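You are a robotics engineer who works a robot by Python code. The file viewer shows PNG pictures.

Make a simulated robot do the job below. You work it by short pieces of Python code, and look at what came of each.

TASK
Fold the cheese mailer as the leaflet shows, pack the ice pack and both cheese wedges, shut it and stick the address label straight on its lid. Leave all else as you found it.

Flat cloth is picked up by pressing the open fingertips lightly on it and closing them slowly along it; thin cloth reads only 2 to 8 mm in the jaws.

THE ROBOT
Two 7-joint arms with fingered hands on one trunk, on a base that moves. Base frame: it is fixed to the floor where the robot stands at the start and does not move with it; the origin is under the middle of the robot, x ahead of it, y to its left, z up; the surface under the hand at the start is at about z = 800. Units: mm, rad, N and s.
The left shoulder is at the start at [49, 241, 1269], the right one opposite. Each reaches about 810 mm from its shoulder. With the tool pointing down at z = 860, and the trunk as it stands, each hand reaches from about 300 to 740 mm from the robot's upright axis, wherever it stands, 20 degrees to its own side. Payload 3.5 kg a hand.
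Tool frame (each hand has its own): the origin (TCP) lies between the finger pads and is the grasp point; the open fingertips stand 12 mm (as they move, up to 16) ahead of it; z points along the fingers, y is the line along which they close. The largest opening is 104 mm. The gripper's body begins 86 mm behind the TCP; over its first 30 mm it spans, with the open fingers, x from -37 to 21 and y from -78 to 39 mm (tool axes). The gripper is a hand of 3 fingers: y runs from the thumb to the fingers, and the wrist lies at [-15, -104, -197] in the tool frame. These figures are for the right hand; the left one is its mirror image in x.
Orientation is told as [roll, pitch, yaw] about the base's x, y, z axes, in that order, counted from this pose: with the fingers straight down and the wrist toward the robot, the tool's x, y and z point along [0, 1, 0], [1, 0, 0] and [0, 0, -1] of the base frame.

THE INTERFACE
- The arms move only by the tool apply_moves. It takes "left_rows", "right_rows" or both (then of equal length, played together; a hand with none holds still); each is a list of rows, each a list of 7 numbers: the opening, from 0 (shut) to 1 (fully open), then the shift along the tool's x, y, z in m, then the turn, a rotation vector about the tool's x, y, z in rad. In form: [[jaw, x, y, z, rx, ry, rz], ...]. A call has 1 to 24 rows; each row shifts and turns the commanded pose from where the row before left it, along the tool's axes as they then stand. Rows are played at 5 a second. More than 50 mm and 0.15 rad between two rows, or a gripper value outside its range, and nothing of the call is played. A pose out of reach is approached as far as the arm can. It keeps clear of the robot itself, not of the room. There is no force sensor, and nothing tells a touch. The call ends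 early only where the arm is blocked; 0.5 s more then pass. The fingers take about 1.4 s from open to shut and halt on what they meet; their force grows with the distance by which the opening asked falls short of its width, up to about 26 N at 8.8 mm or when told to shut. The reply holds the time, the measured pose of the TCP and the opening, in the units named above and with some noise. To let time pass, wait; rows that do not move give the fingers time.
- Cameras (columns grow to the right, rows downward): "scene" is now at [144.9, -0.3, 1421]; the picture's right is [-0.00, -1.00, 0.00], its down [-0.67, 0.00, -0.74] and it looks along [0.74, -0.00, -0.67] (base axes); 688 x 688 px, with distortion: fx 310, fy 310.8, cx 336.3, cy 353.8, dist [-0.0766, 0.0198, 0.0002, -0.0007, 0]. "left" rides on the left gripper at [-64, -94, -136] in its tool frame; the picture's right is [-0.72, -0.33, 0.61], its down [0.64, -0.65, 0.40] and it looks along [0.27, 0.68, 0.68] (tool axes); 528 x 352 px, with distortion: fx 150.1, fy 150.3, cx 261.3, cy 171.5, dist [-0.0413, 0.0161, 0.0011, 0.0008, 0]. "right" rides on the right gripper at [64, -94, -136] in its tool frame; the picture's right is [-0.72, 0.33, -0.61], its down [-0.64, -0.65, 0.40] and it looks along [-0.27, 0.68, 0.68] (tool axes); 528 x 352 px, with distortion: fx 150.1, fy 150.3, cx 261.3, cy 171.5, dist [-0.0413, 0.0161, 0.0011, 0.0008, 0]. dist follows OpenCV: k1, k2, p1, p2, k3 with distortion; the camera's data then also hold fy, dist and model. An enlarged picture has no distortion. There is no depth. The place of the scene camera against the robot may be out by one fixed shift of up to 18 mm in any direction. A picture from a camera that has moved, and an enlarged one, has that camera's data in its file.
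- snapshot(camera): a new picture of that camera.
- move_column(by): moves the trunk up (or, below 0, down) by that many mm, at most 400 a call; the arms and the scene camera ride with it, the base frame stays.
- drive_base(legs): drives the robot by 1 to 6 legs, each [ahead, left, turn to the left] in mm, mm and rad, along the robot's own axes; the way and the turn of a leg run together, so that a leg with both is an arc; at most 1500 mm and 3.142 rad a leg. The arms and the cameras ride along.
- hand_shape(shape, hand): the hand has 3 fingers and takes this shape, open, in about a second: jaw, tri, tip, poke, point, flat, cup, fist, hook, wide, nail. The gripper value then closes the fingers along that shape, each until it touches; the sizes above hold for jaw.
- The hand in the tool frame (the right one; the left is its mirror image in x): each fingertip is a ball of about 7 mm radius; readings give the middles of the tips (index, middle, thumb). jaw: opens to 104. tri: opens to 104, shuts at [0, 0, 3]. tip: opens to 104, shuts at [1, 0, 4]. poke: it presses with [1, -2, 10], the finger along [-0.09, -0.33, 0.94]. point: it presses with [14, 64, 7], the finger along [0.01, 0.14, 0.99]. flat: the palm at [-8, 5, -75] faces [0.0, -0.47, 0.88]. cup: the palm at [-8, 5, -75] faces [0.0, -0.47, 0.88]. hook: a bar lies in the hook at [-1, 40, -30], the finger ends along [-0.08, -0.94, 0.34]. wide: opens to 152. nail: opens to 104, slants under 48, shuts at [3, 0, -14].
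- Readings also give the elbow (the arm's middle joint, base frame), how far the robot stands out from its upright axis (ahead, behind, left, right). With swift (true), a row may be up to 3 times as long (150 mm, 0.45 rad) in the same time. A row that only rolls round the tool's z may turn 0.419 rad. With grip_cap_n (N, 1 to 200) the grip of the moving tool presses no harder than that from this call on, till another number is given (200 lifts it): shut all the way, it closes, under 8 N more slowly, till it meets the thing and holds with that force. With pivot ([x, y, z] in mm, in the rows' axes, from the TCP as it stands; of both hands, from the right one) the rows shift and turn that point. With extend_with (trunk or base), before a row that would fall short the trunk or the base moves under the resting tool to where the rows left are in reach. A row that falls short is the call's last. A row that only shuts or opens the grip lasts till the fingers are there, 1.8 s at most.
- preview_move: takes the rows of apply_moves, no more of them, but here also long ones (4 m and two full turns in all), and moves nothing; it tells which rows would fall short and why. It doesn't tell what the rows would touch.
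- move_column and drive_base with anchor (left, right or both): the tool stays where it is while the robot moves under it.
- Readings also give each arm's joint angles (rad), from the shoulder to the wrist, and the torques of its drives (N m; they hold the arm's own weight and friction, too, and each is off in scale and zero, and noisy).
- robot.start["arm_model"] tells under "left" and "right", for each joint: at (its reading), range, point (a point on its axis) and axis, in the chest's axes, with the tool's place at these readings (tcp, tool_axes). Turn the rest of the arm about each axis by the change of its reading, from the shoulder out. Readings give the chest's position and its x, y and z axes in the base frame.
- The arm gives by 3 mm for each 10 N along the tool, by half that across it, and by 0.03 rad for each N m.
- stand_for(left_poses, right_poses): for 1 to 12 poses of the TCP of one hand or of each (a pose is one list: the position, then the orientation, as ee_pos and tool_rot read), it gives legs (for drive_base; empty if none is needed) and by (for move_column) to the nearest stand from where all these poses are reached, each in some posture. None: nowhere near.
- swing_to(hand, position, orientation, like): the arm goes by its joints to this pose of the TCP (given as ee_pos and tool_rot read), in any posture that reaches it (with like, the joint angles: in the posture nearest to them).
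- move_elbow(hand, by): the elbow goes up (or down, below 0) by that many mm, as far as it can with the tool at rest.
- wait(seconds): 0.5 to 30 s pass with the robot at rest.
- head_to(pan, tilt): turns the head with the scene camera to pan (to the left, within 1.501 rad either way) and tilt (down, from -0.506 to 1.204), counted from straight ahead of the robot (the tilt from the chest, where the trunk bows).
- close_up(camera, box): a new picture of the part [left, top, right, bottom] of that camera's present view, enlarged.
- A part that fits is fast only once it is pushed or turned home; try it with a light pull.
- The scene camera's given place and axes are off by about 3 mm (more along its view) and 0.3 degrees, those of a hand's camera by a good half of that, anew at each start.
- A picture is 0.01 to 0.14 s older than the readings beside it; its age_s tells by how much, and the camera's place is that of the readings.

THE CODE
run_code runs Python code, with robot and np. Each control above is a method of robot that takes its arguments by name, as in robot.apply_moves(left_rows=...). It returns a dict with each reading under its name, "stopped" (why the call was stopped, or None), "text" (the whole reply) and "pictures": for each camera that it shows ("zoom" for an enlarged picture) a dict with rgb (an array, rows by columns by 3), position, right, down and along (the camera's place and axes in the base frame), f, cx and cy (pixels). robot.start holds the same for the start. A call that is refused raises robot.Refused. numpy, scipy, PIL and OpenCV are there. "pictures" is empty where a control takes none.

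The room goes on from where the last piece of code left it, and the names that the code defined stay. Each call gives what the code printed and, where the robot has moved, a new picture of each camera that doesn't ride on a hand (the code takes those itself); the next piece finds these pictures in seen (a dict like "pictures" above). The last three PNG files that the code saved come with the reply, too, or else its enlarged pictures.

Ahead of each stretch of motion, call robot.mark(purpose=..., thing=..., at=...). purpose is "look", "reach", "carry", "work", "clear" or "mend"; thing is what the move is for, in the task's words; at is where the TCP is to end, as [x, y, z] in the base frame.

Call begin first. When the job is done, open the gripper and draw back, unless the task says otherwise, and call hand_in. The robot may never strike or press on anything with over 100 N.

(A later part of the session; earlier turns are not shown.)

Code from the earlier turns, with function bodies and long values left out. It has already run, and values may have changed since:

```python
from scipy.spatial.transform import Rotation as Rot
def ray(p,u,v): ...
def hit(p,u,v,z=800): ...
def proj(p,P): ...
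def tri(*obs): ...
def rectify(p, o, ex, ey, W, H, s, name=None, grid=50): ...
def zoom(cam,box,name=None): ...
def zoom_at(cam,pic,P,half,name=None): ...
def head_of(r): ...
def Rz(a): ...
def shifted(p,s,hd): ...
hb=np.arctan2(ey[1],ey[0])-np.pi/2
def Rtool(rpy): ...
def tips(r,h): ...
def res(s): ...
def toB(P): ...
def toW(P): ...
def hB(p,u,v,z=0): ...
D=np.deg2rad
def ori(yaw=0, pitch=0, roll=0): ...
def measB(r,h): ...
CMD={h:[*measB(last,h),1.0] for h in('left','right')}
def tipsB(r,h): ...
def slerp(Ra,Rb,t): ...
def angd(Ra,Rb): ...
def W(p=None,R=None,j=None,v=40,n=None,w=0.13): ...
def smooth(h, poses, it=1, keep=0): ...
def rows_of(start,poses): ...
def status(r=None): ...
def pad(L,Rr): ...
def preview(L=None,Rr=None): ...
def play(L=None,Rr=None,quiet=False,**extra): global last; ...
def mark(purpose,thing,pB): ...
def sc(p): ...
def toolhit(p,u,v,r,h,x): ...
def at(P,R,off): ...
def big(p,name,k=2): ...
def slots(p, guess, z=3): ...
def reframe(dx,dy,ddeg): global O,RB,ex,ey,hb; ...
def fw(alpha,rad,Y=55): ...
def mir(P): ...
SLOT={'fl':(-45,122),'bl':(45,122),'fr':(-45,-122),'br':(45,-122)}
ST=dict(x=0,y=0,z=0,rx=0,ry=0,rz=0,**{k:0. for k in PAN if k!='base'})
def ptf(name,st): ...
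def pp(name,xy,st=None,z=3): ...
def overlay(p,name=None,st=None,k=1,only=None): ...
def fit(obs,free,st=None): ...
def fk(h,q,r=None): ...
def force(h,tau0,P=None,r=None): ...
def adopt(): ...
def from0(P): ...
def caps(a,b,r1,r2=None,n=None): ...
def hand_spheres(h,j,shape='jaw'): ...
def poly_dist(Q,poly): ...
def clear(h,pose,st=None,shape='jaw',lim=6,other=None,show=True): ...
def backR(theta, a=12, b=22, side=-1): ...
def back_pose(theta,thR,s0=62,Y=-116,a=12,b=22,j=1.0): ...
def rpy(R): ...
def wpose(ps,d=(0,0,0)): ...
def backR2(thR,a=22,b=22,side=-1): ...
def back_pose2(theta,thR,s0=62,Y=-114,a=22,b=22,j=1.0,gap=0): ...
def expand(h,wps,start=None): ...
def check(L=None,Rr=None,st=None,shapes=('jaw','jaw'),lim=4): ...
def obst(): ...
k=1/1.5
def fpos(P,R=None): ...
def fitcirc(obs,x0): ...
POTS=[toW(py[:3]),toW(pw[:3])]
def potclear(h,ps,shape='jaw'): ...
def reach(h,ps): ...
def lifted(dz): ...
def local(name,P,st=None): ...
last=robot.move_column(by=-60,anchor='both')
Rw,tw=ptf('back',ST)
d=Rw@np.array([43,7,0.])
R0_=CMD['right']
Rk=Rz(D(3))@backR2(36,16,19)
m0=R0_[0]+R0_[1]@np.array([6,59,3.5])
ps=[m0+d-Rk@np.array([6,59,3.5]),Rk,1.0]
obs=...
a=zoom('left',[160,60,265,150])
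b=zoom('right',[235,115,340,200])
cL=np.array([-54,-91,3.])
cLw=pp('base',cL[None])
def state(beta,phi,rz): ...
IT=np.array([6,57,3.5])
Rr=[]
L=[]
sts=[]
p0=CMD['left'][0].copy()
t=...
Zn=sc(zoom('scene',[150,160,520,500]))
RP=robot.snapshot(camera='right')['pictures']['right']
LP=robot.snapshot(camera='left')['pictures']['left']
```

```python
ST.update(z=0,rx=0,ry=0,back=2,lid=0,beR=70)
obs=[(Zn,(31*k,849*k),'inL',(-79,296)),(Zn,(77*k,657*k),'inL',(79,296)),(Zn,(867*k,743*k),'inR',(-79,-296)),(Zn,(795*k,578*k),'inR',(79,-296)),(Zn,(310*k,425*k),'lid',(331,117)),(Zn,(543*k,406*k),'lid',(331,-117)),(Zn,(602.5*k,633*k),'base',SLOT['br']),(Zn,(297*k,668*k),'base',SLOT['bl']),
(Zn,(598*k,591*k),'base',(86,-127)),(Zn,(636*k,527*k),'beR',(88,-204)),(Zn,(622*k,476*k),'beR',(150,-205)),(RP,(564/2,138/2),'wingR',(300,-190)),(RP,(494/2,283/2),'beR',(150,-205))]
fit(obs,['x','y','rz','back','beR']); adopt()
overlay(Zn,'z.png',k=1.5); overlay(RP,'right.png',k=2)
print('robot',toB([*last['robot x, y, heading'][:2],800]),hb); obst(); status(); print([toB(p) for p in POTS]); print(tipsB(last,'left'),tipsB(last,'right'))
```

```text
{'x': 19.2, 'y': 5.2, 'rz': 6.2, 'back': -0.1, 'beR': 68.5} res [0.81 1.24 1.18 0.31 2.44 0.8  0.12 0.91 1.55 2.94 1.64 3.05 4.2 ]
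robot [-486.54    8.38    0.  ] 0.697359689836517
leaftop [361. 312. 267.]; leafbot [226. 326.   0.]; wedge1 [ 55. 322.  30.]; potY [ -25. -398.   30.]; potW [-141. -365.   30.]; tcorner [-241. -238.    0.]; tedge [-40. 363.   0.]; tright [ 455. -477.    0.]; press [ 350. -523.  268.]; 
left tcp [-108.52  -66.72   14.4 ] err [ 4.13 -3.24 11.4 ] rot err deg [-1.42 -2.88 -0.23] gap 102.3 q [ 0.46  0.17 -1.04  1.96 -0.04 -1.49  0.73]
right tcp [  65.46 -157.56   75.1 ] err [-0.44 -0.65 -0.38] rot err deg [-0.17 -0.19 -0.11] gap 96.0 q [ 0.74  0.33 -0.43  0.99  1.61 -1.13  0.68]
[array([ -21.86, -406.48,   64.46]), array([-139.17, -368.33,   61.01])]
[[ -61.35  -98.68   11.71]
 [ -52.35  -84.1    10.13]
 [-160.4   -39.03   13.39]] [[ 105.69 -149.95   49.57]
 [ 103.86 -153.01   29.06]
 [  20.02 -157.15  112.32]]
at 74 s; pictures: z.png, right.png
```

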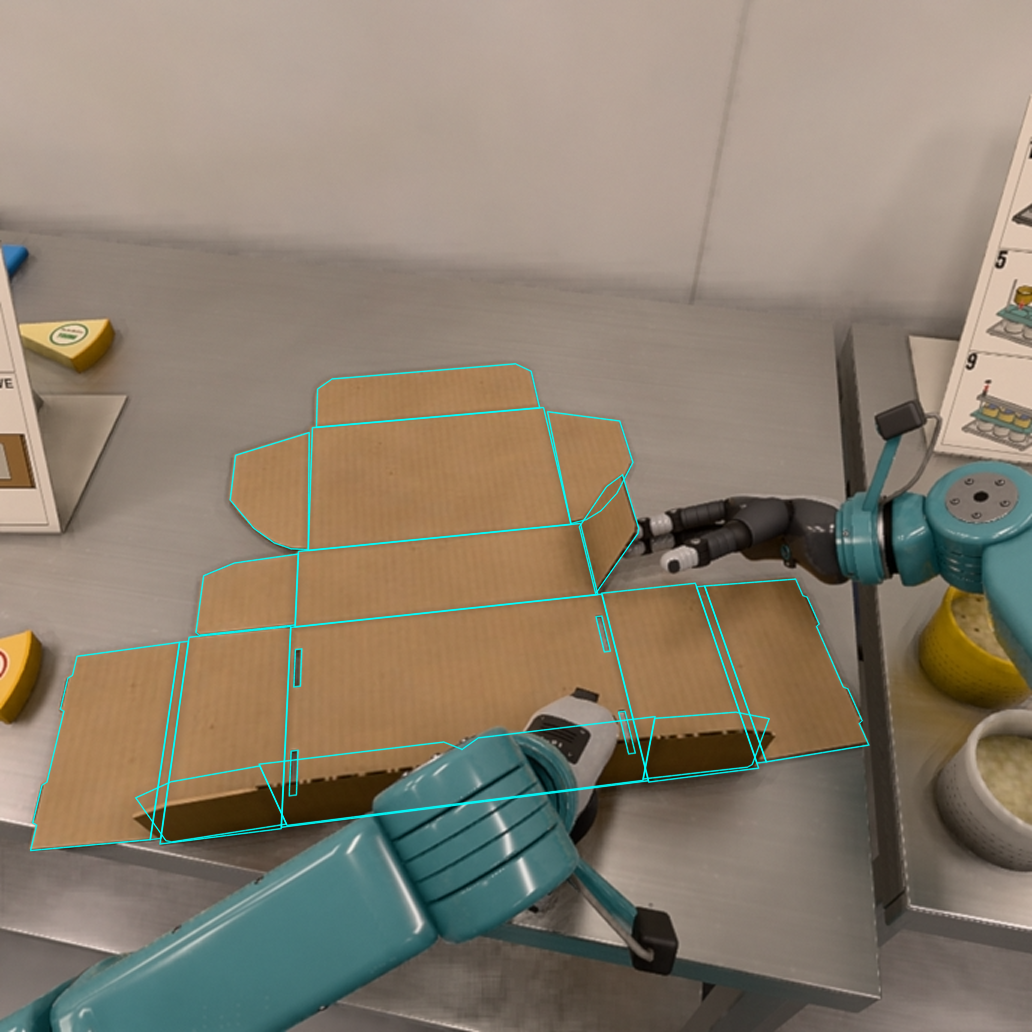

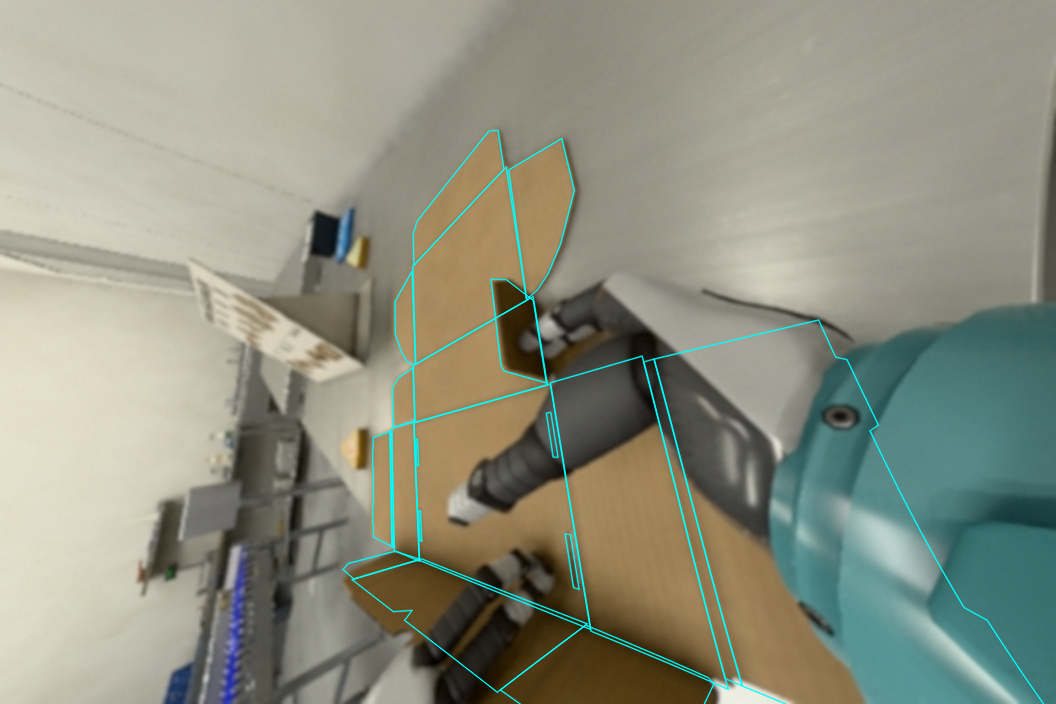

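```python
RH=ori(-34,-1.5); HP=np.array([-32,-42,0.])
L=smooth('left',expand('left',[W([-104,-63,22],n=1),W([-94,-60,68],n=2),W([-90,-56,114],j=0.85,n=2),W([-66,-50,122],ori(-30,-2),n=1),W([-40,-44,118],RH,0.74,n=2),W(HP+[0,0,85],n=1),W(HP+[0,0,24],n=2),W(HP+[0,0,8],n=2)]),keep=2)
def earR(theta,phi,thR,side=-1):
    # tool z runs down the ear toward its crease, tool y to the ear's outer face; the hand is rolled as for wall angle thR
    st=dict(ST,x=0,y=0,z=0,rx=0,ry=0,rz=0,back=theta,beR=phi); Rp,_=ptf('beR',st)
    y=-Rp[:,2]; z=Rp[:,1]
    return Rot.from_rotvec(-y*D(theta-thR)*-1).as_matrix()@np.array([np.cross(y,z),y,z]).T if False else Rot.from_rotvec(y*D(theta-thR)*LAGS).as_matrix()@np.array([np.cross(y,z),y,z]).T
LAGS=1
a=earR(60,60,30)@[0,0,1]; LAGS=-1; b=earR(60,60,30)@[0,0,1]; print(a,b)
LAGS=1 if a[2]<b[2] else -1
Re=earR(0,50,20); print(Re,angd(Re,CMD['right'][1]))
Rr=smooth('right',expand('right',[W(CMD['right'][0]+[0,-28,8],j=0.9,n=3),W([112,-222,98],Re,0.7,n=10)]))
check(L,Rr,dict(ST,beR=35,front=93),lim=5); print([potclear('right',p) for p in Rr],reach('right',Rr[-1]))
t=preview(L,Rr)
```

```text
[0.9  0.43 0.06] [ 0.4   0.43 -0.81]
[[ 0.94 -0.    0.34]
 [-0.22 -0.77  0.6 ]
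 [ 0.26 -0.64 -0.72]] 1.1783950379971344
13 rows {'r:middle-beR': (-7.2, 0), 'r:mtip-beR': (-7.0, 2), 'l:mtip-base': (-7.0, 12), 'l:itip-base': (-6.7, 12), 'l:mtip-table': (-4.2, 12), 'l:itip-table': (-3.7, 12), 'l:ttip-base': (-3.6, 12), 'l:index-front': (-2.1, 0), 'r:itip-beR': (-2.1, 3), 'r:index-beR': (-1.6, 0), 'l:index-base': (-1.2, 12), 'l:middle-base': (-1.2, 12), 'l:ttip-table': (-0.6, 12), 'l:ttip-front': (0.7, 8), 'l:index-table': (1.8, 12), 'l:middle-table': (1.8, 12), 'l:thumb-base': (1.9, 12), 'l:thumb-front': (3.5, 9), 'l:thumb-table': (4.9, 12), 'l:hands': (98.1, 1)}
[34.3, 36.4, 42.0, 51.9, 64.5, 78.0, 84.4, 88.8, 91.4, 93.4, 97.2, 102.5, 108.9] 500
13 rows: every row is in reach
left fingertips at the last pose, as now bent (base frame): [[857.0, -874.0, 801.0], [859.0, -857.0, 801.0], [743.0, -880.0, 806.0]]
right fingertips at the last pose, as now bent (base frame): [[1055.0, -941.0, 864.0], [1046.0, -955.0, 854.0], [997.0, -882.0, 934.0]]
at 76 s; pictures: scene
```

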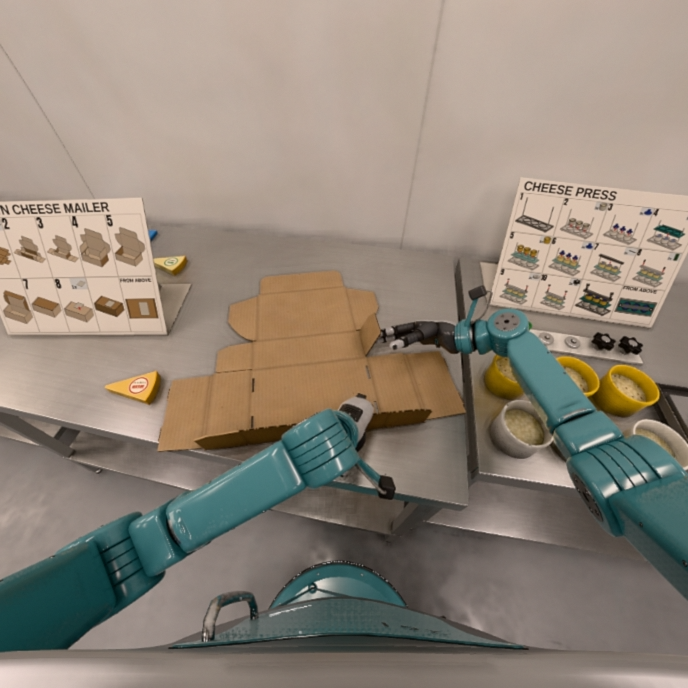

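```python
RH=ori(-30,-1.5); HP=np.array([-27,-44,0.])
def about(ps,c,deg,d=(0,0,0)):
    Q=Rz(D(deg)); return [np.array(c)+Q@(ps[0]-np.array(c))+np.array(d),Q@ps[1],ps[2]]
L=smooth('left',expand('left',[W([-104,-63,22],n=1),W([-94,-60,68],n=2),W([-90,-56,114],j=0.85,n=2),W([-62,-50,124],ori(-29,-2),n=1),W([-30,-45,120],RH,0.66,n=2),W(HP+[1,0,85],n=1),W(HP+[0,0,24],n=2),W(HP+[0,0,9],n=2)]),keep=2)
Ld=[about(L[-1],HP,-13*t) for t in (0.15,0.4,0.65,0.87,1.0)]
e=about([np.array([112,-225,100.]),Re,0.7],HP,-12)
Rr=smooth('right',expand('right',[W(CMD['right'][0]+[0,-30,8],j=0.9,n=3),W(*e,n=10)]))
check(L,Rr,dict(ST,beR=35,front=95),lim=5); print([potclear('right',p) for p in Rr],reach('right',Rr[-1]))
mark('mend','mailer base',HP+[0,0,9])
play(L+Ld,Rr); print(tipsB(last,'left'),tipsB(last,'right'),last['right_fingertips'])
s=about([np.zeros(3),np.eye(3),0],HP,-12)[0]; ST.update(x=s[0],y=s[1],rz=-12,front=95,beR=30,back=0)
Zn=sc(zoom('scene',[150,160,520,500])); overlay(Zn,'z.png',k=1.5)
RP=robot.snapshot(camera='right')['pictures']['right']; overlay(RP,'right.png',k=2)
LP=robot.snapshot(camera='left')['pictures']['left']; _=overlay(LP,'left.png',k=2)
```

```text
13 rows {'r:middle-beR': (-7.2, 0), 'r:mtip-beR': (-6.7, 2), 'l:mtip-base': (-6.1, 12), 'l:itip-base': (-5.6, 12), 'l:index-front': (-4.9, 0), 'l:mtip-table': (-3.1, 12), 'l:ttip-base': (-2.7, 12), 'l:itip-table': (-2.6, 12), 'r:index-beR': (-1.6, 0), 'r:itip-beR': (-1.4, 3), 'l:index-base': (-0.1, 12), 'l:middle-base': (-0.1, 12), 'l:ttip-table': (0.3, 12), 'l:thumb-base': (2.8, 12), 'l:index-table': (2.9, 12), 'l:middle-table': (2.9, 12), 'l:hands': (99.2, 1)}
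[34.2, 36.3, 41.6, 48.6, 60.0, 66.0, 67.3, 66.3, 64.6, 65.6, 67.7, 65.9, 63.9] 455
left tcp [-22.53 -44.44  14.6 ] err [ 4.47 -0.44  5.6 ] rot err deg [-0.73 -1.21  0.23] gap 67.1 q [ 0.74  0.34 -1.05  1.77  0.4  -1.2   0.5 ]
right tcp [  71.53 -249.66  100.1 ] err [0.2  0.29 0.1 ] rot err deg [ 0.25 -0.18 -0.06] gap 75.1 q [ 0.92  0.47 -0.71  1.57  0.68 -1.68  2.49]
[[  4.42 -78.46  10.58]
 [ 15.97 -62.59  12.18]
 [-53.   -16.25  12.48]] [[  72.18 -282.89   70.56]
 [  57.46 -274.26   66.36]
 [  80.02 -215.31  126.59]] [[6.5, 43.8, 4.1], [-11.0, 42.4, 4.8], [0.2, -44.1, 2.9]]
at 80 s; pictures: scene, z.png, right.png, left.png
```

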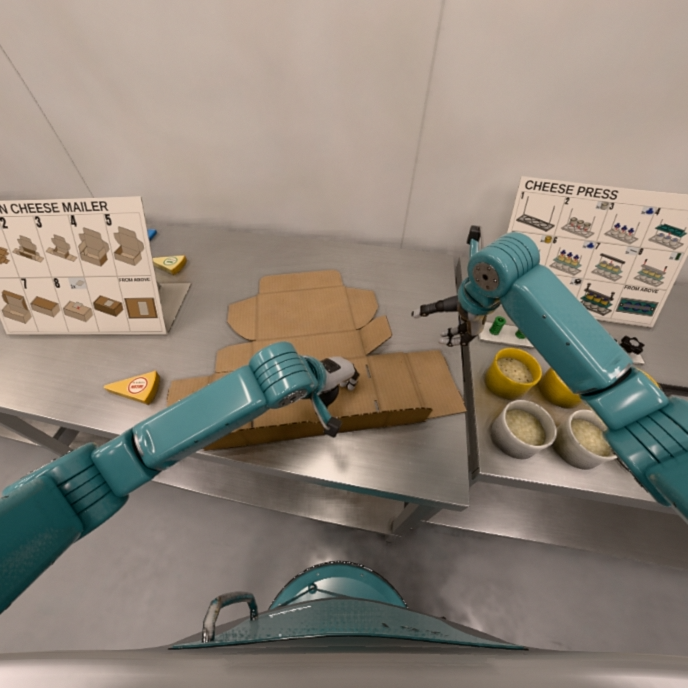

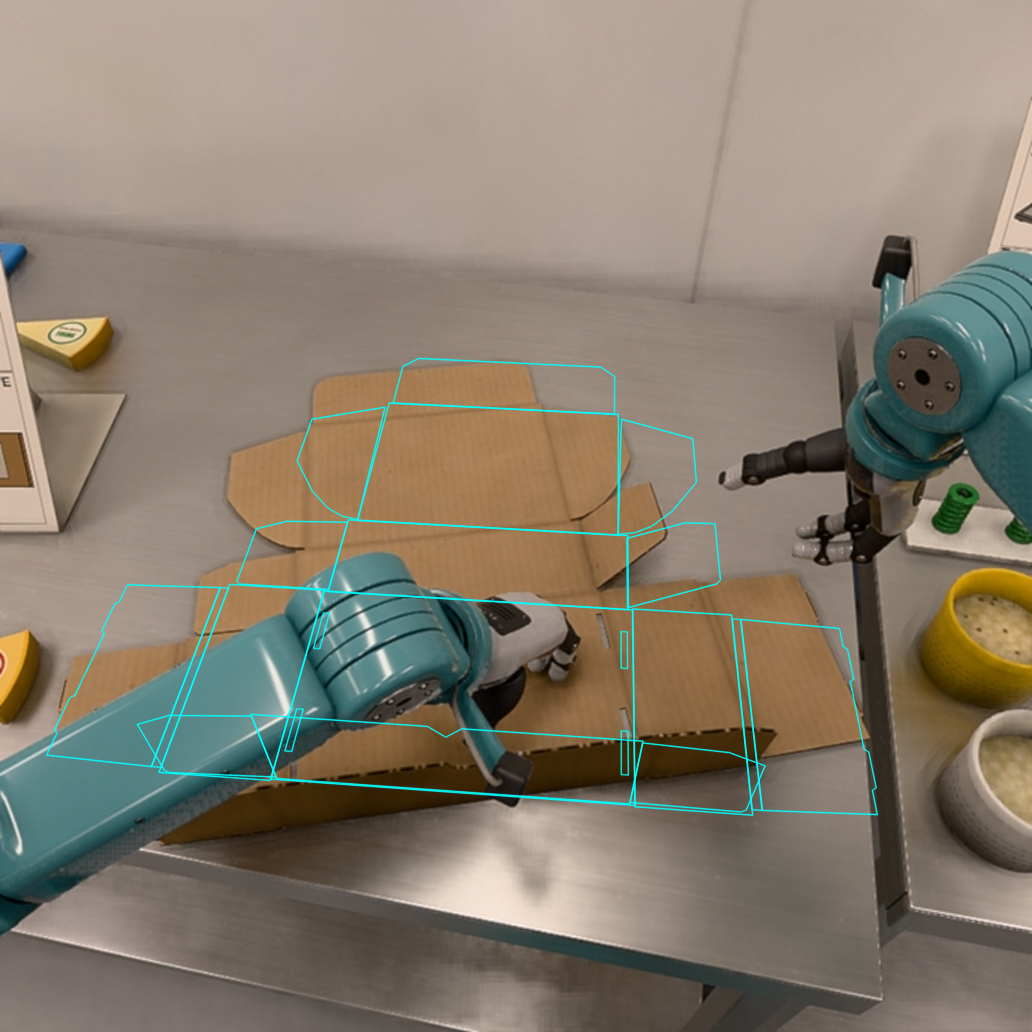

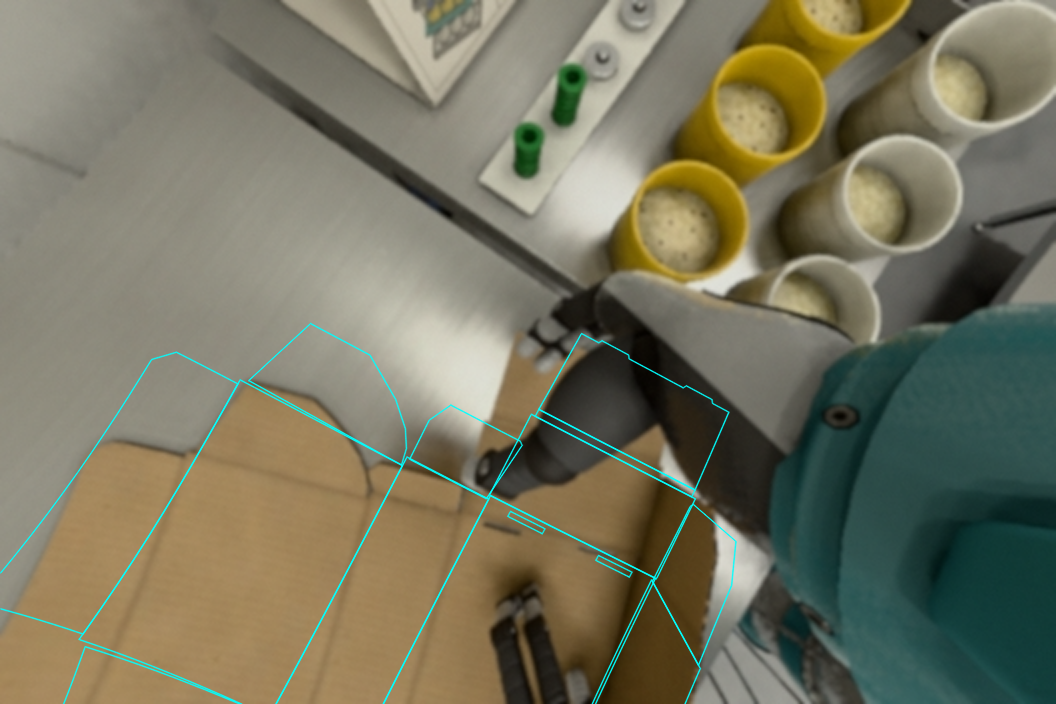

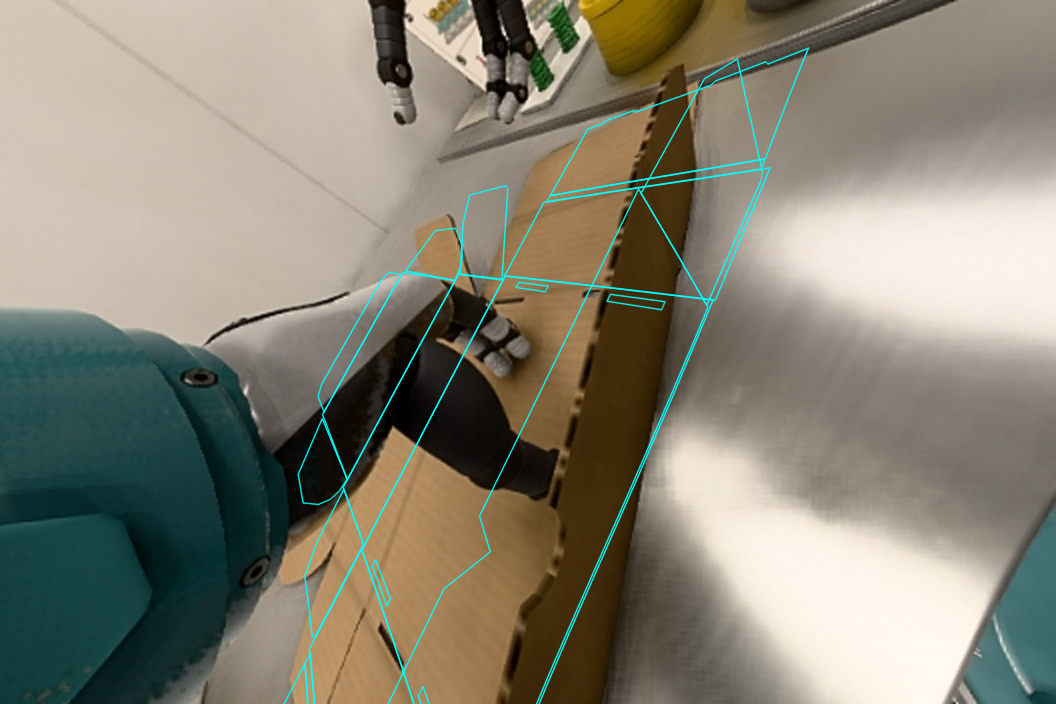

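```python
ST.update(x=0,y=0,rz=0)
obs=[(Zn,(867*k,743*k),'inR',(-79,-296)),(Zn,(797*k,576*k),'inR',(79,-296)),(Zn,(308*k,423*k),'lid',(331,117)),(Zn,(543*k,404*k),'lid',(331,-117)),(Zn,(603*k,631*k),'base',SLOT['br']),(Zn,(74*k,656*k),'inL',(79,296)),
(Zn,(667*k,537*k),'beR',(88,-204)),(Zn,(652*k,484*k),'beR',(150,-205)),(LP,(449/2,215/2),'beR',(88,-204)),(LP,(415/2,232/2),'beR',(150,-205)),(RP,(383/2,463/2),'beR',(150,-205)),
(LP,(684/2,65/2),'feR',(-148,-205)),(Zn,(776*k,733*k),'feR',(-148,-205))]
fit(obs,['x','y','rz','beR','front']); overlay(Zn,'z.png',k=1.5); overlay(RP,'right.png',k=2); adopt()
def ear_pose(theta,phi,thR,s=50,d=42,j=0.0):
    st=dict(ST,back=theta,beR=phi); R=earR(theta,phi,thR); c=pp('beR',[(85+s,-125.5-d,1.5)],st)
    return [c-R@np.array([0,0,3.5]),R,j],st
for th,ph,thR in ((0,45,15),(0,62,15),(20,62,25),(45,62,40),(70,62,55),(88,62,62)):
    ps,st=ear_pose(th,ph,thR); print(th,ps[0],'wrist',ps[0]+ps[1]@[-15,-104,-197],reach('right',ps),potclear('right',ps)); clear('right',ps,st,other=CMD['left'],lim=3)
```

```text
{'x': 0.5, 'y': 0.2, 'rz': 0.1, 'beR': 47.3, 'front': 84.0} res [1.52 1.48 2.95 1.17 0.93 0.58 1.11 2.56 2.06 2.61 4.49 0.47 0.43]
0 [ 134.09 -157.59   33.59] wrist [  68.62 -215.86  238.94] 551 153.5
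{'ttip-beR': -1.3, 'thumb-beR': -1.3, 'mtip-beR': -1.0, 'itip-beR': -1.0, 'index-beR': 1.5, 'middle-beR': 2.0, 'hands': 123.8}
0 [ 134.09 -146.8    41.57] wrist [  68.62 -142.49  254.98] 554 175.3
{'ttip-beR': -1.3, 'thumb-beR': -1.3, 'mtip-beR': -1.0, 'itip-beR': -1.0, 'index-beR': 1.5, 'middle-beR': 2.0, 'hands': 115.9}
20 [ 117.96 -146.85   56.24] wrist [  12.22 -146.55  252.88] 501 164.5
{'ttip-beR': -1.3, 'thumb-beR': -1.3, 'mtip-beR': -1.0, 'itip-beR': -1.0, 'index-beR': 1.5, 'middle-beR': 2.0, 'hands': 100.1}
45 [  92.17 -146.85   65.47] wrist [ -64.12 -147.78  224.91] 441 151.0
{'ttip-beR': -1.3, 'thumb-beR': -1.3, 'mtip-beR': -1.0, 'itip-beR': -1.0, 'index-beR': 1.5, 'middle-beR': 2.0, 'hands': 78.5}
70 [  64.76 -146.8    63.04] wrist [-129.74 -146.14  172.67] 412 141.1
{'ttip-beR': -1.3, 'thumb-beR': -1.3, 'mtip-beR': -1.0, 'itip-beR': -1.0, 'index-beR': 1.5, 'middle-beR': 2.0, 'hands': 53.5}
88 [  46.96 -146.69   54.39] wrist [-161.33 -141.08  134.59] 413 139.0
{'ttip-beR': -1.3, 'thumb-beR': -1.3, 'mtip-beR': -1.0, 'itip-beR': -1.0, 'flange-feR': -0.3, 'index-beR': 1.5, 'middle-beR': 2.0, 'hands': 49.3}
at 80 s; pictures: z.png, right.png
```

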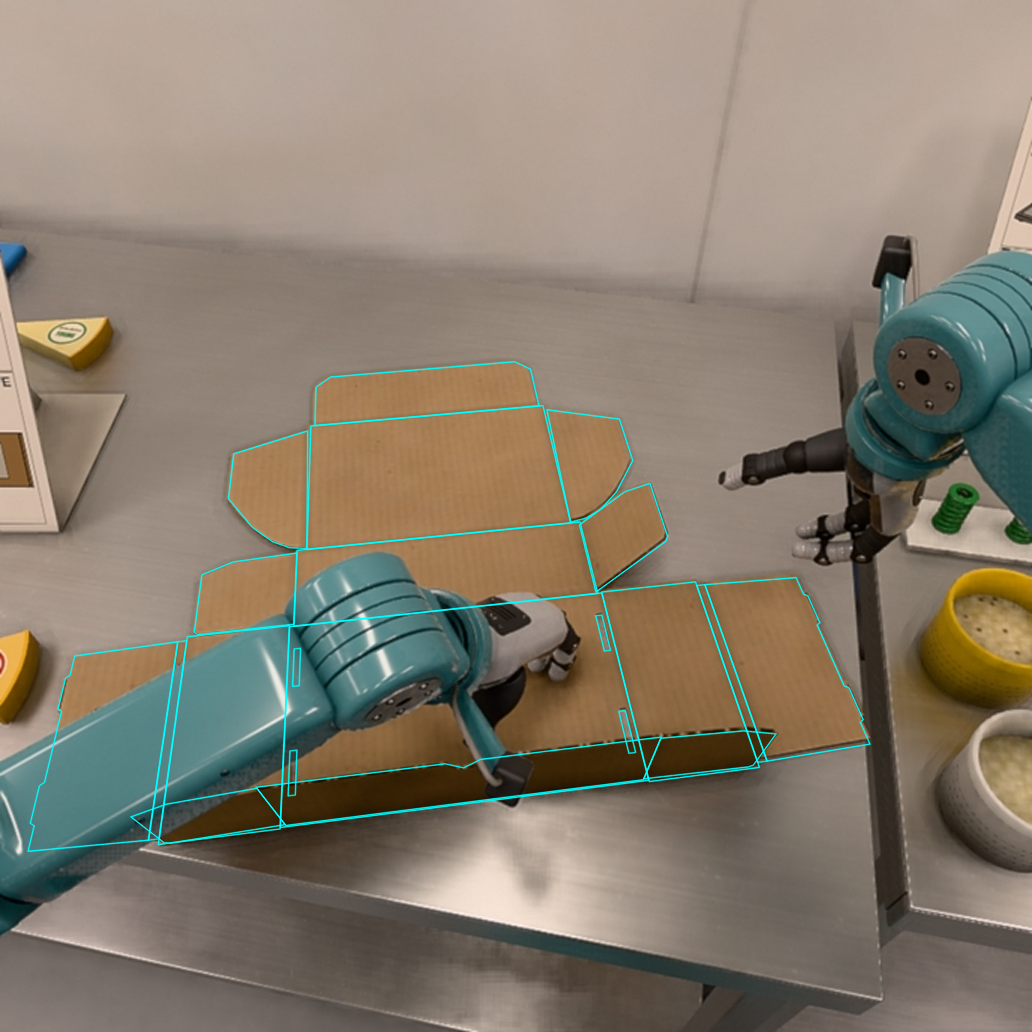

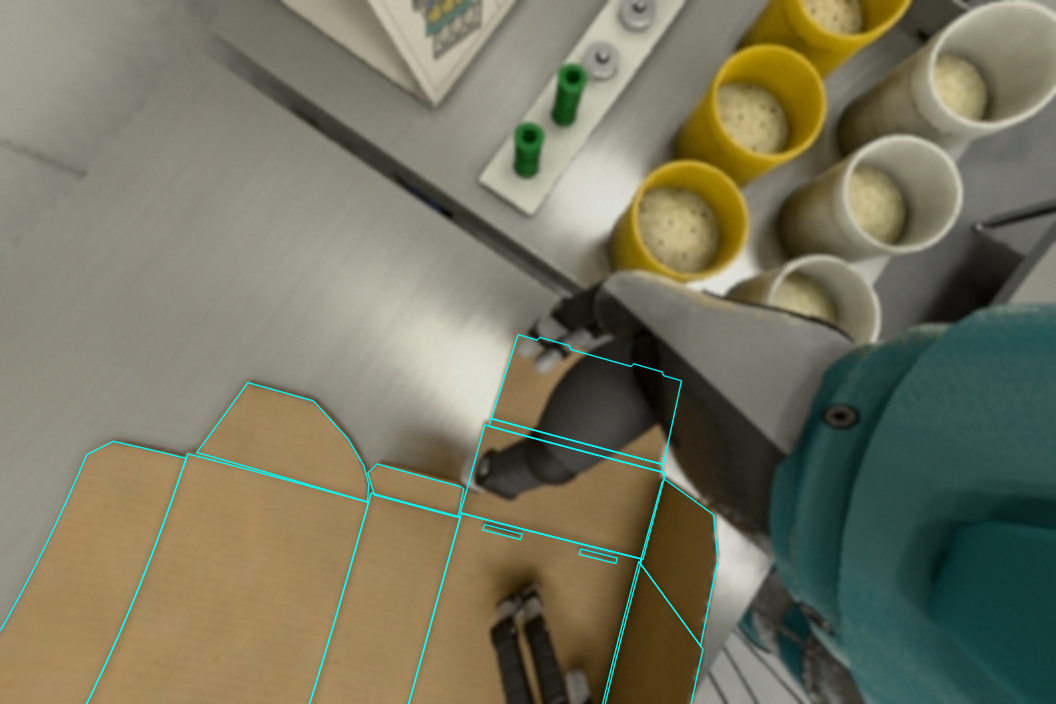

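```python
ps,st=ear_pose(0,48,14,s=52,d=46,j=0.42)
pre=[ps[0]-ps[1]@np.array([0,0,45.]),ps[1],0.5]
Rr=smooth('right',expand('right',[W(*pre,n=3),W(*ps,n=2)]),keep=1)
check(None,Rr,lim=5)
arc=[ear_pose(th,ph,thR,s=52,d=46) for th,ph,thR in ((0,54,14),(4,58,15),(11,60,19),(19,61,24),(28,62,29),(37,62,34),(46,62,39),(55,62,43),(64,62,47),(73,62,50),(81,62,53),(88,62,55))]
check(None,[a[0] for a in arc],[a[1] for a in arc],lim=5)
t=preview(None,Rr+[a[0] for a in arc])
if 'every row' in t:
    mark('reach','mailer back ear',ps[0])
    play(expand('left',[W(CMD['left'][0]+[1,0,-2],n=2)]),Rr+expand('right',[W(j=0.15,n=2),W(j=0,n=1)],start=Rr[-1]),grip_cap_n=20)
    print(local('beR',tipsB(last,'right')))
    LP=robot.snapshot(camera='left')['pictures']['left']; _=overlay(LP,'left.png',k=2)
```

```text
5 rows {'l:mtip-base': (-6.1, 0), 'l:itip-base': (-5.6, 0), 'l:mtip-table': (-3.1, 0), 'l:ttip-base': (-2.7, 0), 'l:itip-table': (-2.6, 0), 'l:index-base': (-0.1, 0), 'l:middle-base': (-0.1, 0), 'l:ttip-table': (0.3, 0), 'l:thumb-base': (2.8, 0), 'l:index-table': (2.9, 0), 'l:middle-table': (2.9, 0), 'l:hands': (118.0, 4)}
12 rows {'l:mtip-base': (-6.1, 0), 'l:itip-base': (-5.6, 0), 'l:mtip-table': (-3.1, 0), 'l:ttip-base': (-2.7, 0), 'l:itip-table': (-2.6, 0), 'r:ttip-beR': (-1.3, 0), 'r:thumb-beR': (-1.3, 0), 'r:mtip-beR': (-1.0, 0), 'r:itip-beR': (-1.0, 0), 'l:index-base': (-0.1, 0), 'l:middle-base': (-0.1, 0), 'l:ttip-table': (0.3, 0), 'r:index-beR': (1.5, 0), 'r:middle-beR': (2.0, 0), 'l:thumb-base': (2.8, 0), 'l:index-table': (2.9, 0), 'l:middle-table': (2.9, 0), 'l:hands': (44.1, 11)}
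17 rows: every row is in reach
right fingertips at the last pose, as now bent (base frame): [[970.0, -915.0, 858.0], [966.0, -924.0, 844.0], [888.0, -886.0, 855.0]]
left tcp [-22.05 -48.02  13.9 ] err [ 4.47 -3.9   6.9 ] rot err deg [-0.99 -1.05  0.01] gap 62.4 q [ 0.74  0.33 -1.05  1.76  0.41 -1.2   0.49]
right tcp [ 136.87 -159.52   37.8 ] err [ 0.72 -0.97 -0.41] rot err deg [ 0.23 -0.15  0.08] gap 0.0 q [ 1.12  0.1  -0.81  0.81  0.7  -1.39  2.06]
[[ 140.91 -171.97   -4.  ]
 [ 128.84 -169.57   -5.05]
 [ 136.56 -172.64    8.5 ]]
at 85 s; pictures: scene, left.png
```

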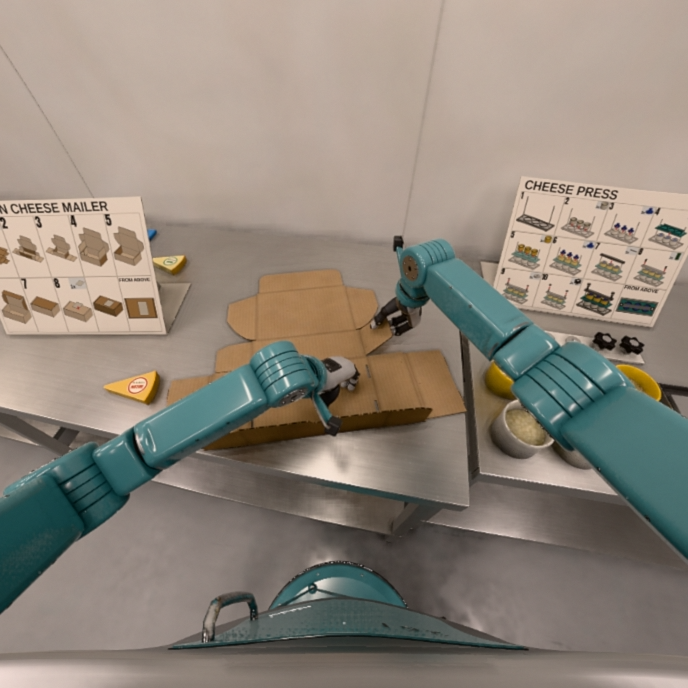

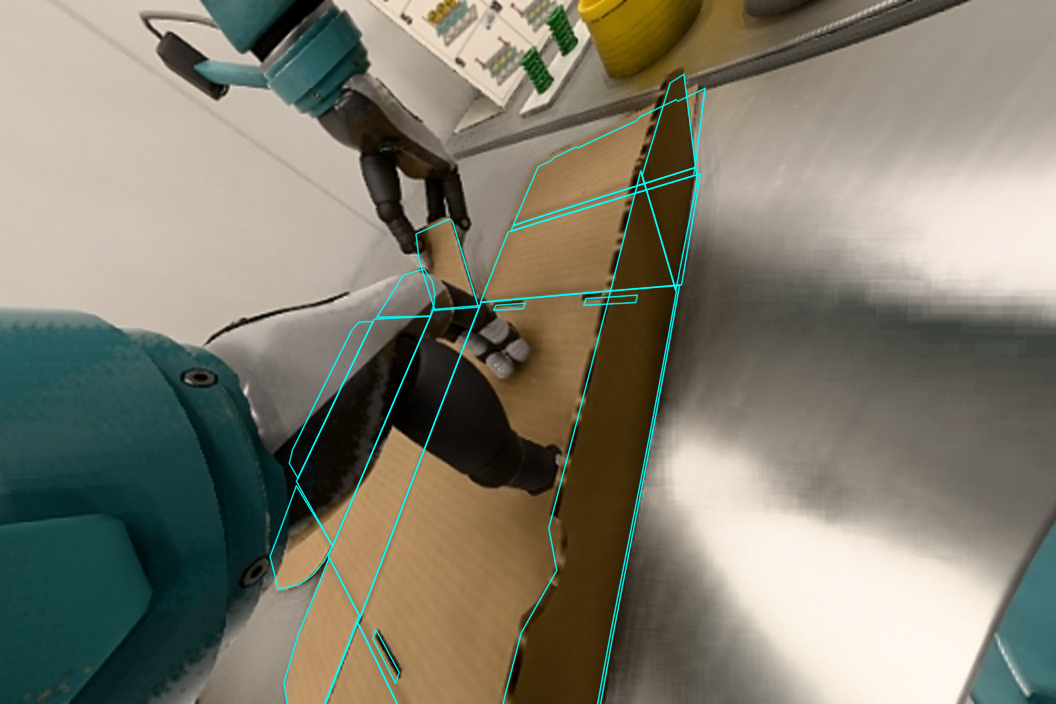

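```python
mark('work','mailer back wall',arc[-1][0][0])
play(None,[a[0] for a in arc]); ST.update(back=88,beR=62)
print(local('beR',tipsB(last,'right')),tipsB(last,'left')); print(last['left_joint torques'],last['right_joint torques'])
Zn=sc(zoom('scene',[150,130,520,500])); overlay(Zn,'z.png',k=1.5)
RP=robot.snapshot(camera='right')['pictures']['right']; overlay(RP,'right.png',k=2)
LP=robot.snapshot(camera='left')['pictures']['left']; _=overlay(LP,'left.png',k=2)
```

```text
left tcp [-24.28 -48.5   14.2 ] err [ 2.24 -4.38  7.2 ] rot err deg [-1.16 -0.89 -0.45] gap 63.7 q [ 0.74  0.33 -1.05  1.76  0.41 -1.19  0.49]
right tcp [  45.28 -146.81   63.9 ] err [1.58 1.67 7.02] rot err deg [ 0.3  -0.75 -0.28] gap 0.0 q [ 0.74  0.47 -1.27  1.81 -0.36 -1.34  2.65]
[[ 147.21 -166.77   -3.28]
 [ 135.96 -176.1    -2.75]
 [ 147.51 -169.83    8.44]] [[  0.35 -80.35  10.48]
 [ 10.07 -67.36  11.32]
 [-54.43 -20.55  10.64]]
[3.81, 2.8, 0.46, -1.12, -0.19, -1.07, -0.07] [5.39, 0.05, 0.3, 2.78, 0.77, 0.02, -0.38]
at 88 s; pictures: scene, z.png, right.png, left.png
```

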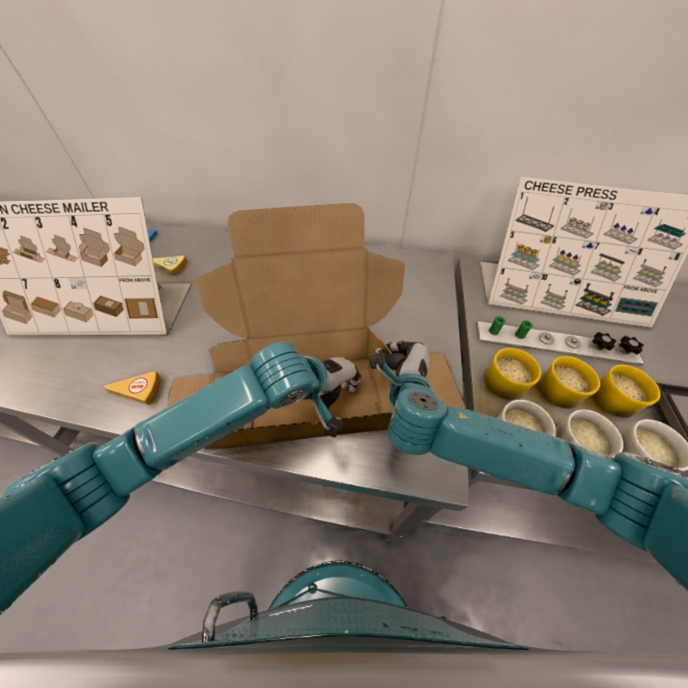

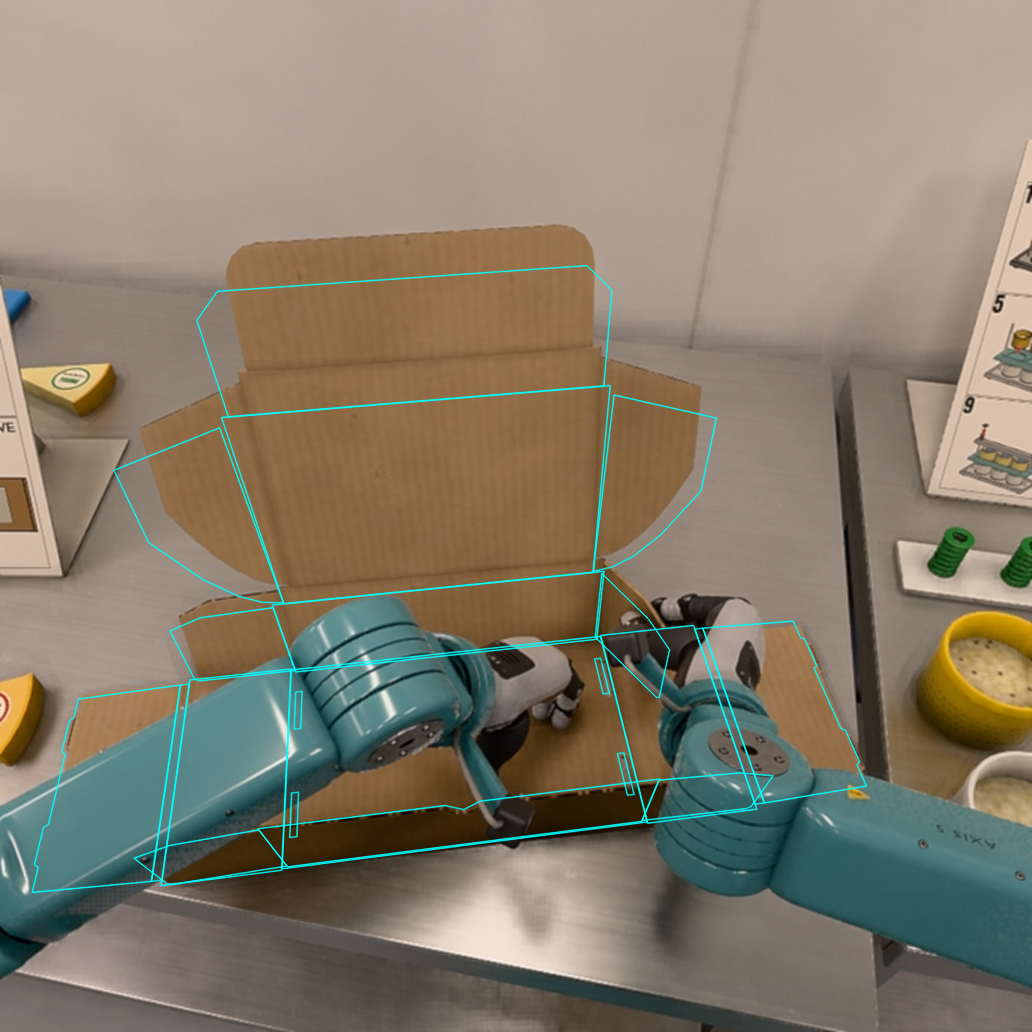

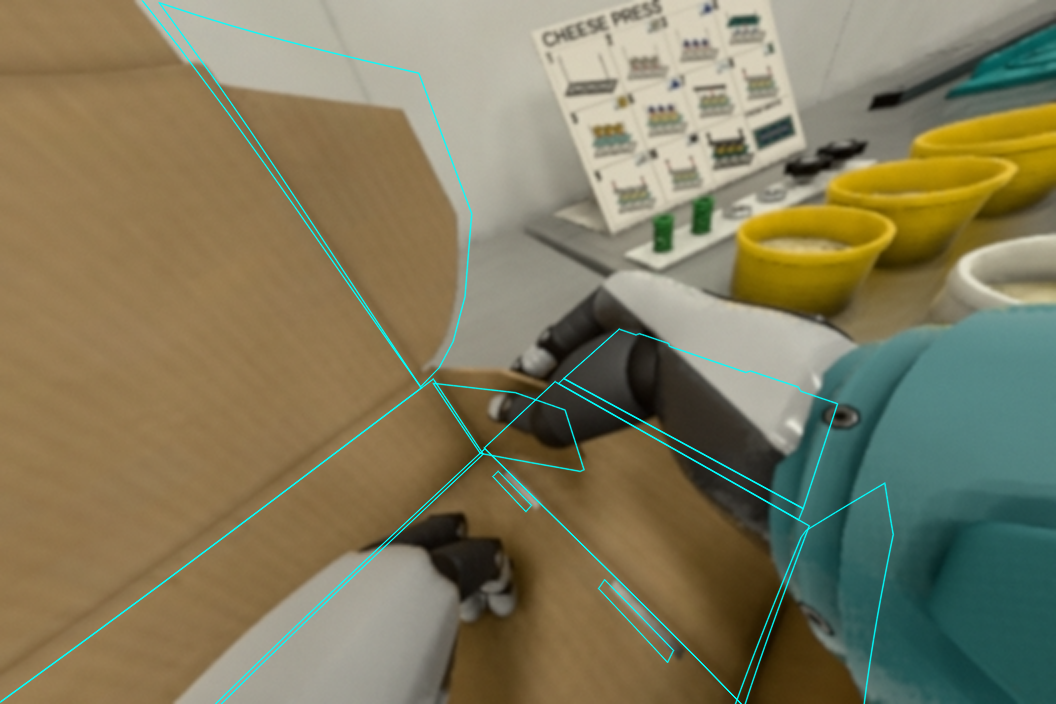

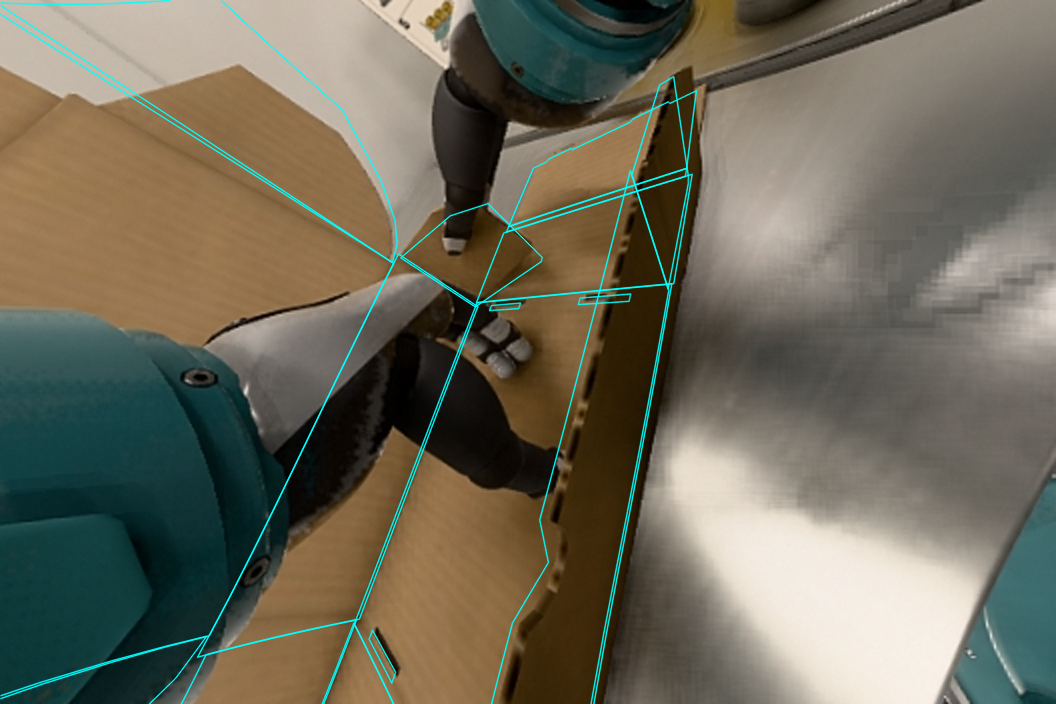

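```python
S=sc(robot.snapshot(camera='scene')['pictures']['scene'])
big(S,'s.png',1.5)
LP=robot.snapshot(camera='left')['pictures']['left']; RP=robot.snapshot(camera='right')['pictures']['right']
overlay(LP,'l.png',k=2); overlay(RP,'r.png',k=2)
status()
```

```text
left tcp [-24.28 -48.5   14.2 ] err [ 2.24 -4.38  7.2 ] rot err deg [-1.16 -0.89 -0.45] gap 63.7 q [ 0.74  0.33 -1.05  1.76  0.41 -1.19  0.49]
right tcp [  45.28 -146.81   63.9 ] err [1.58 1.67 7.02] rot err deg [ 0.3  -0.75 -0.28] gap 0.0 q [ 0.74  0.47 -1.27  1.81 -0.36 -1.34  2.65]
at 88 s; pictures: s.png, l.png, r.png
```

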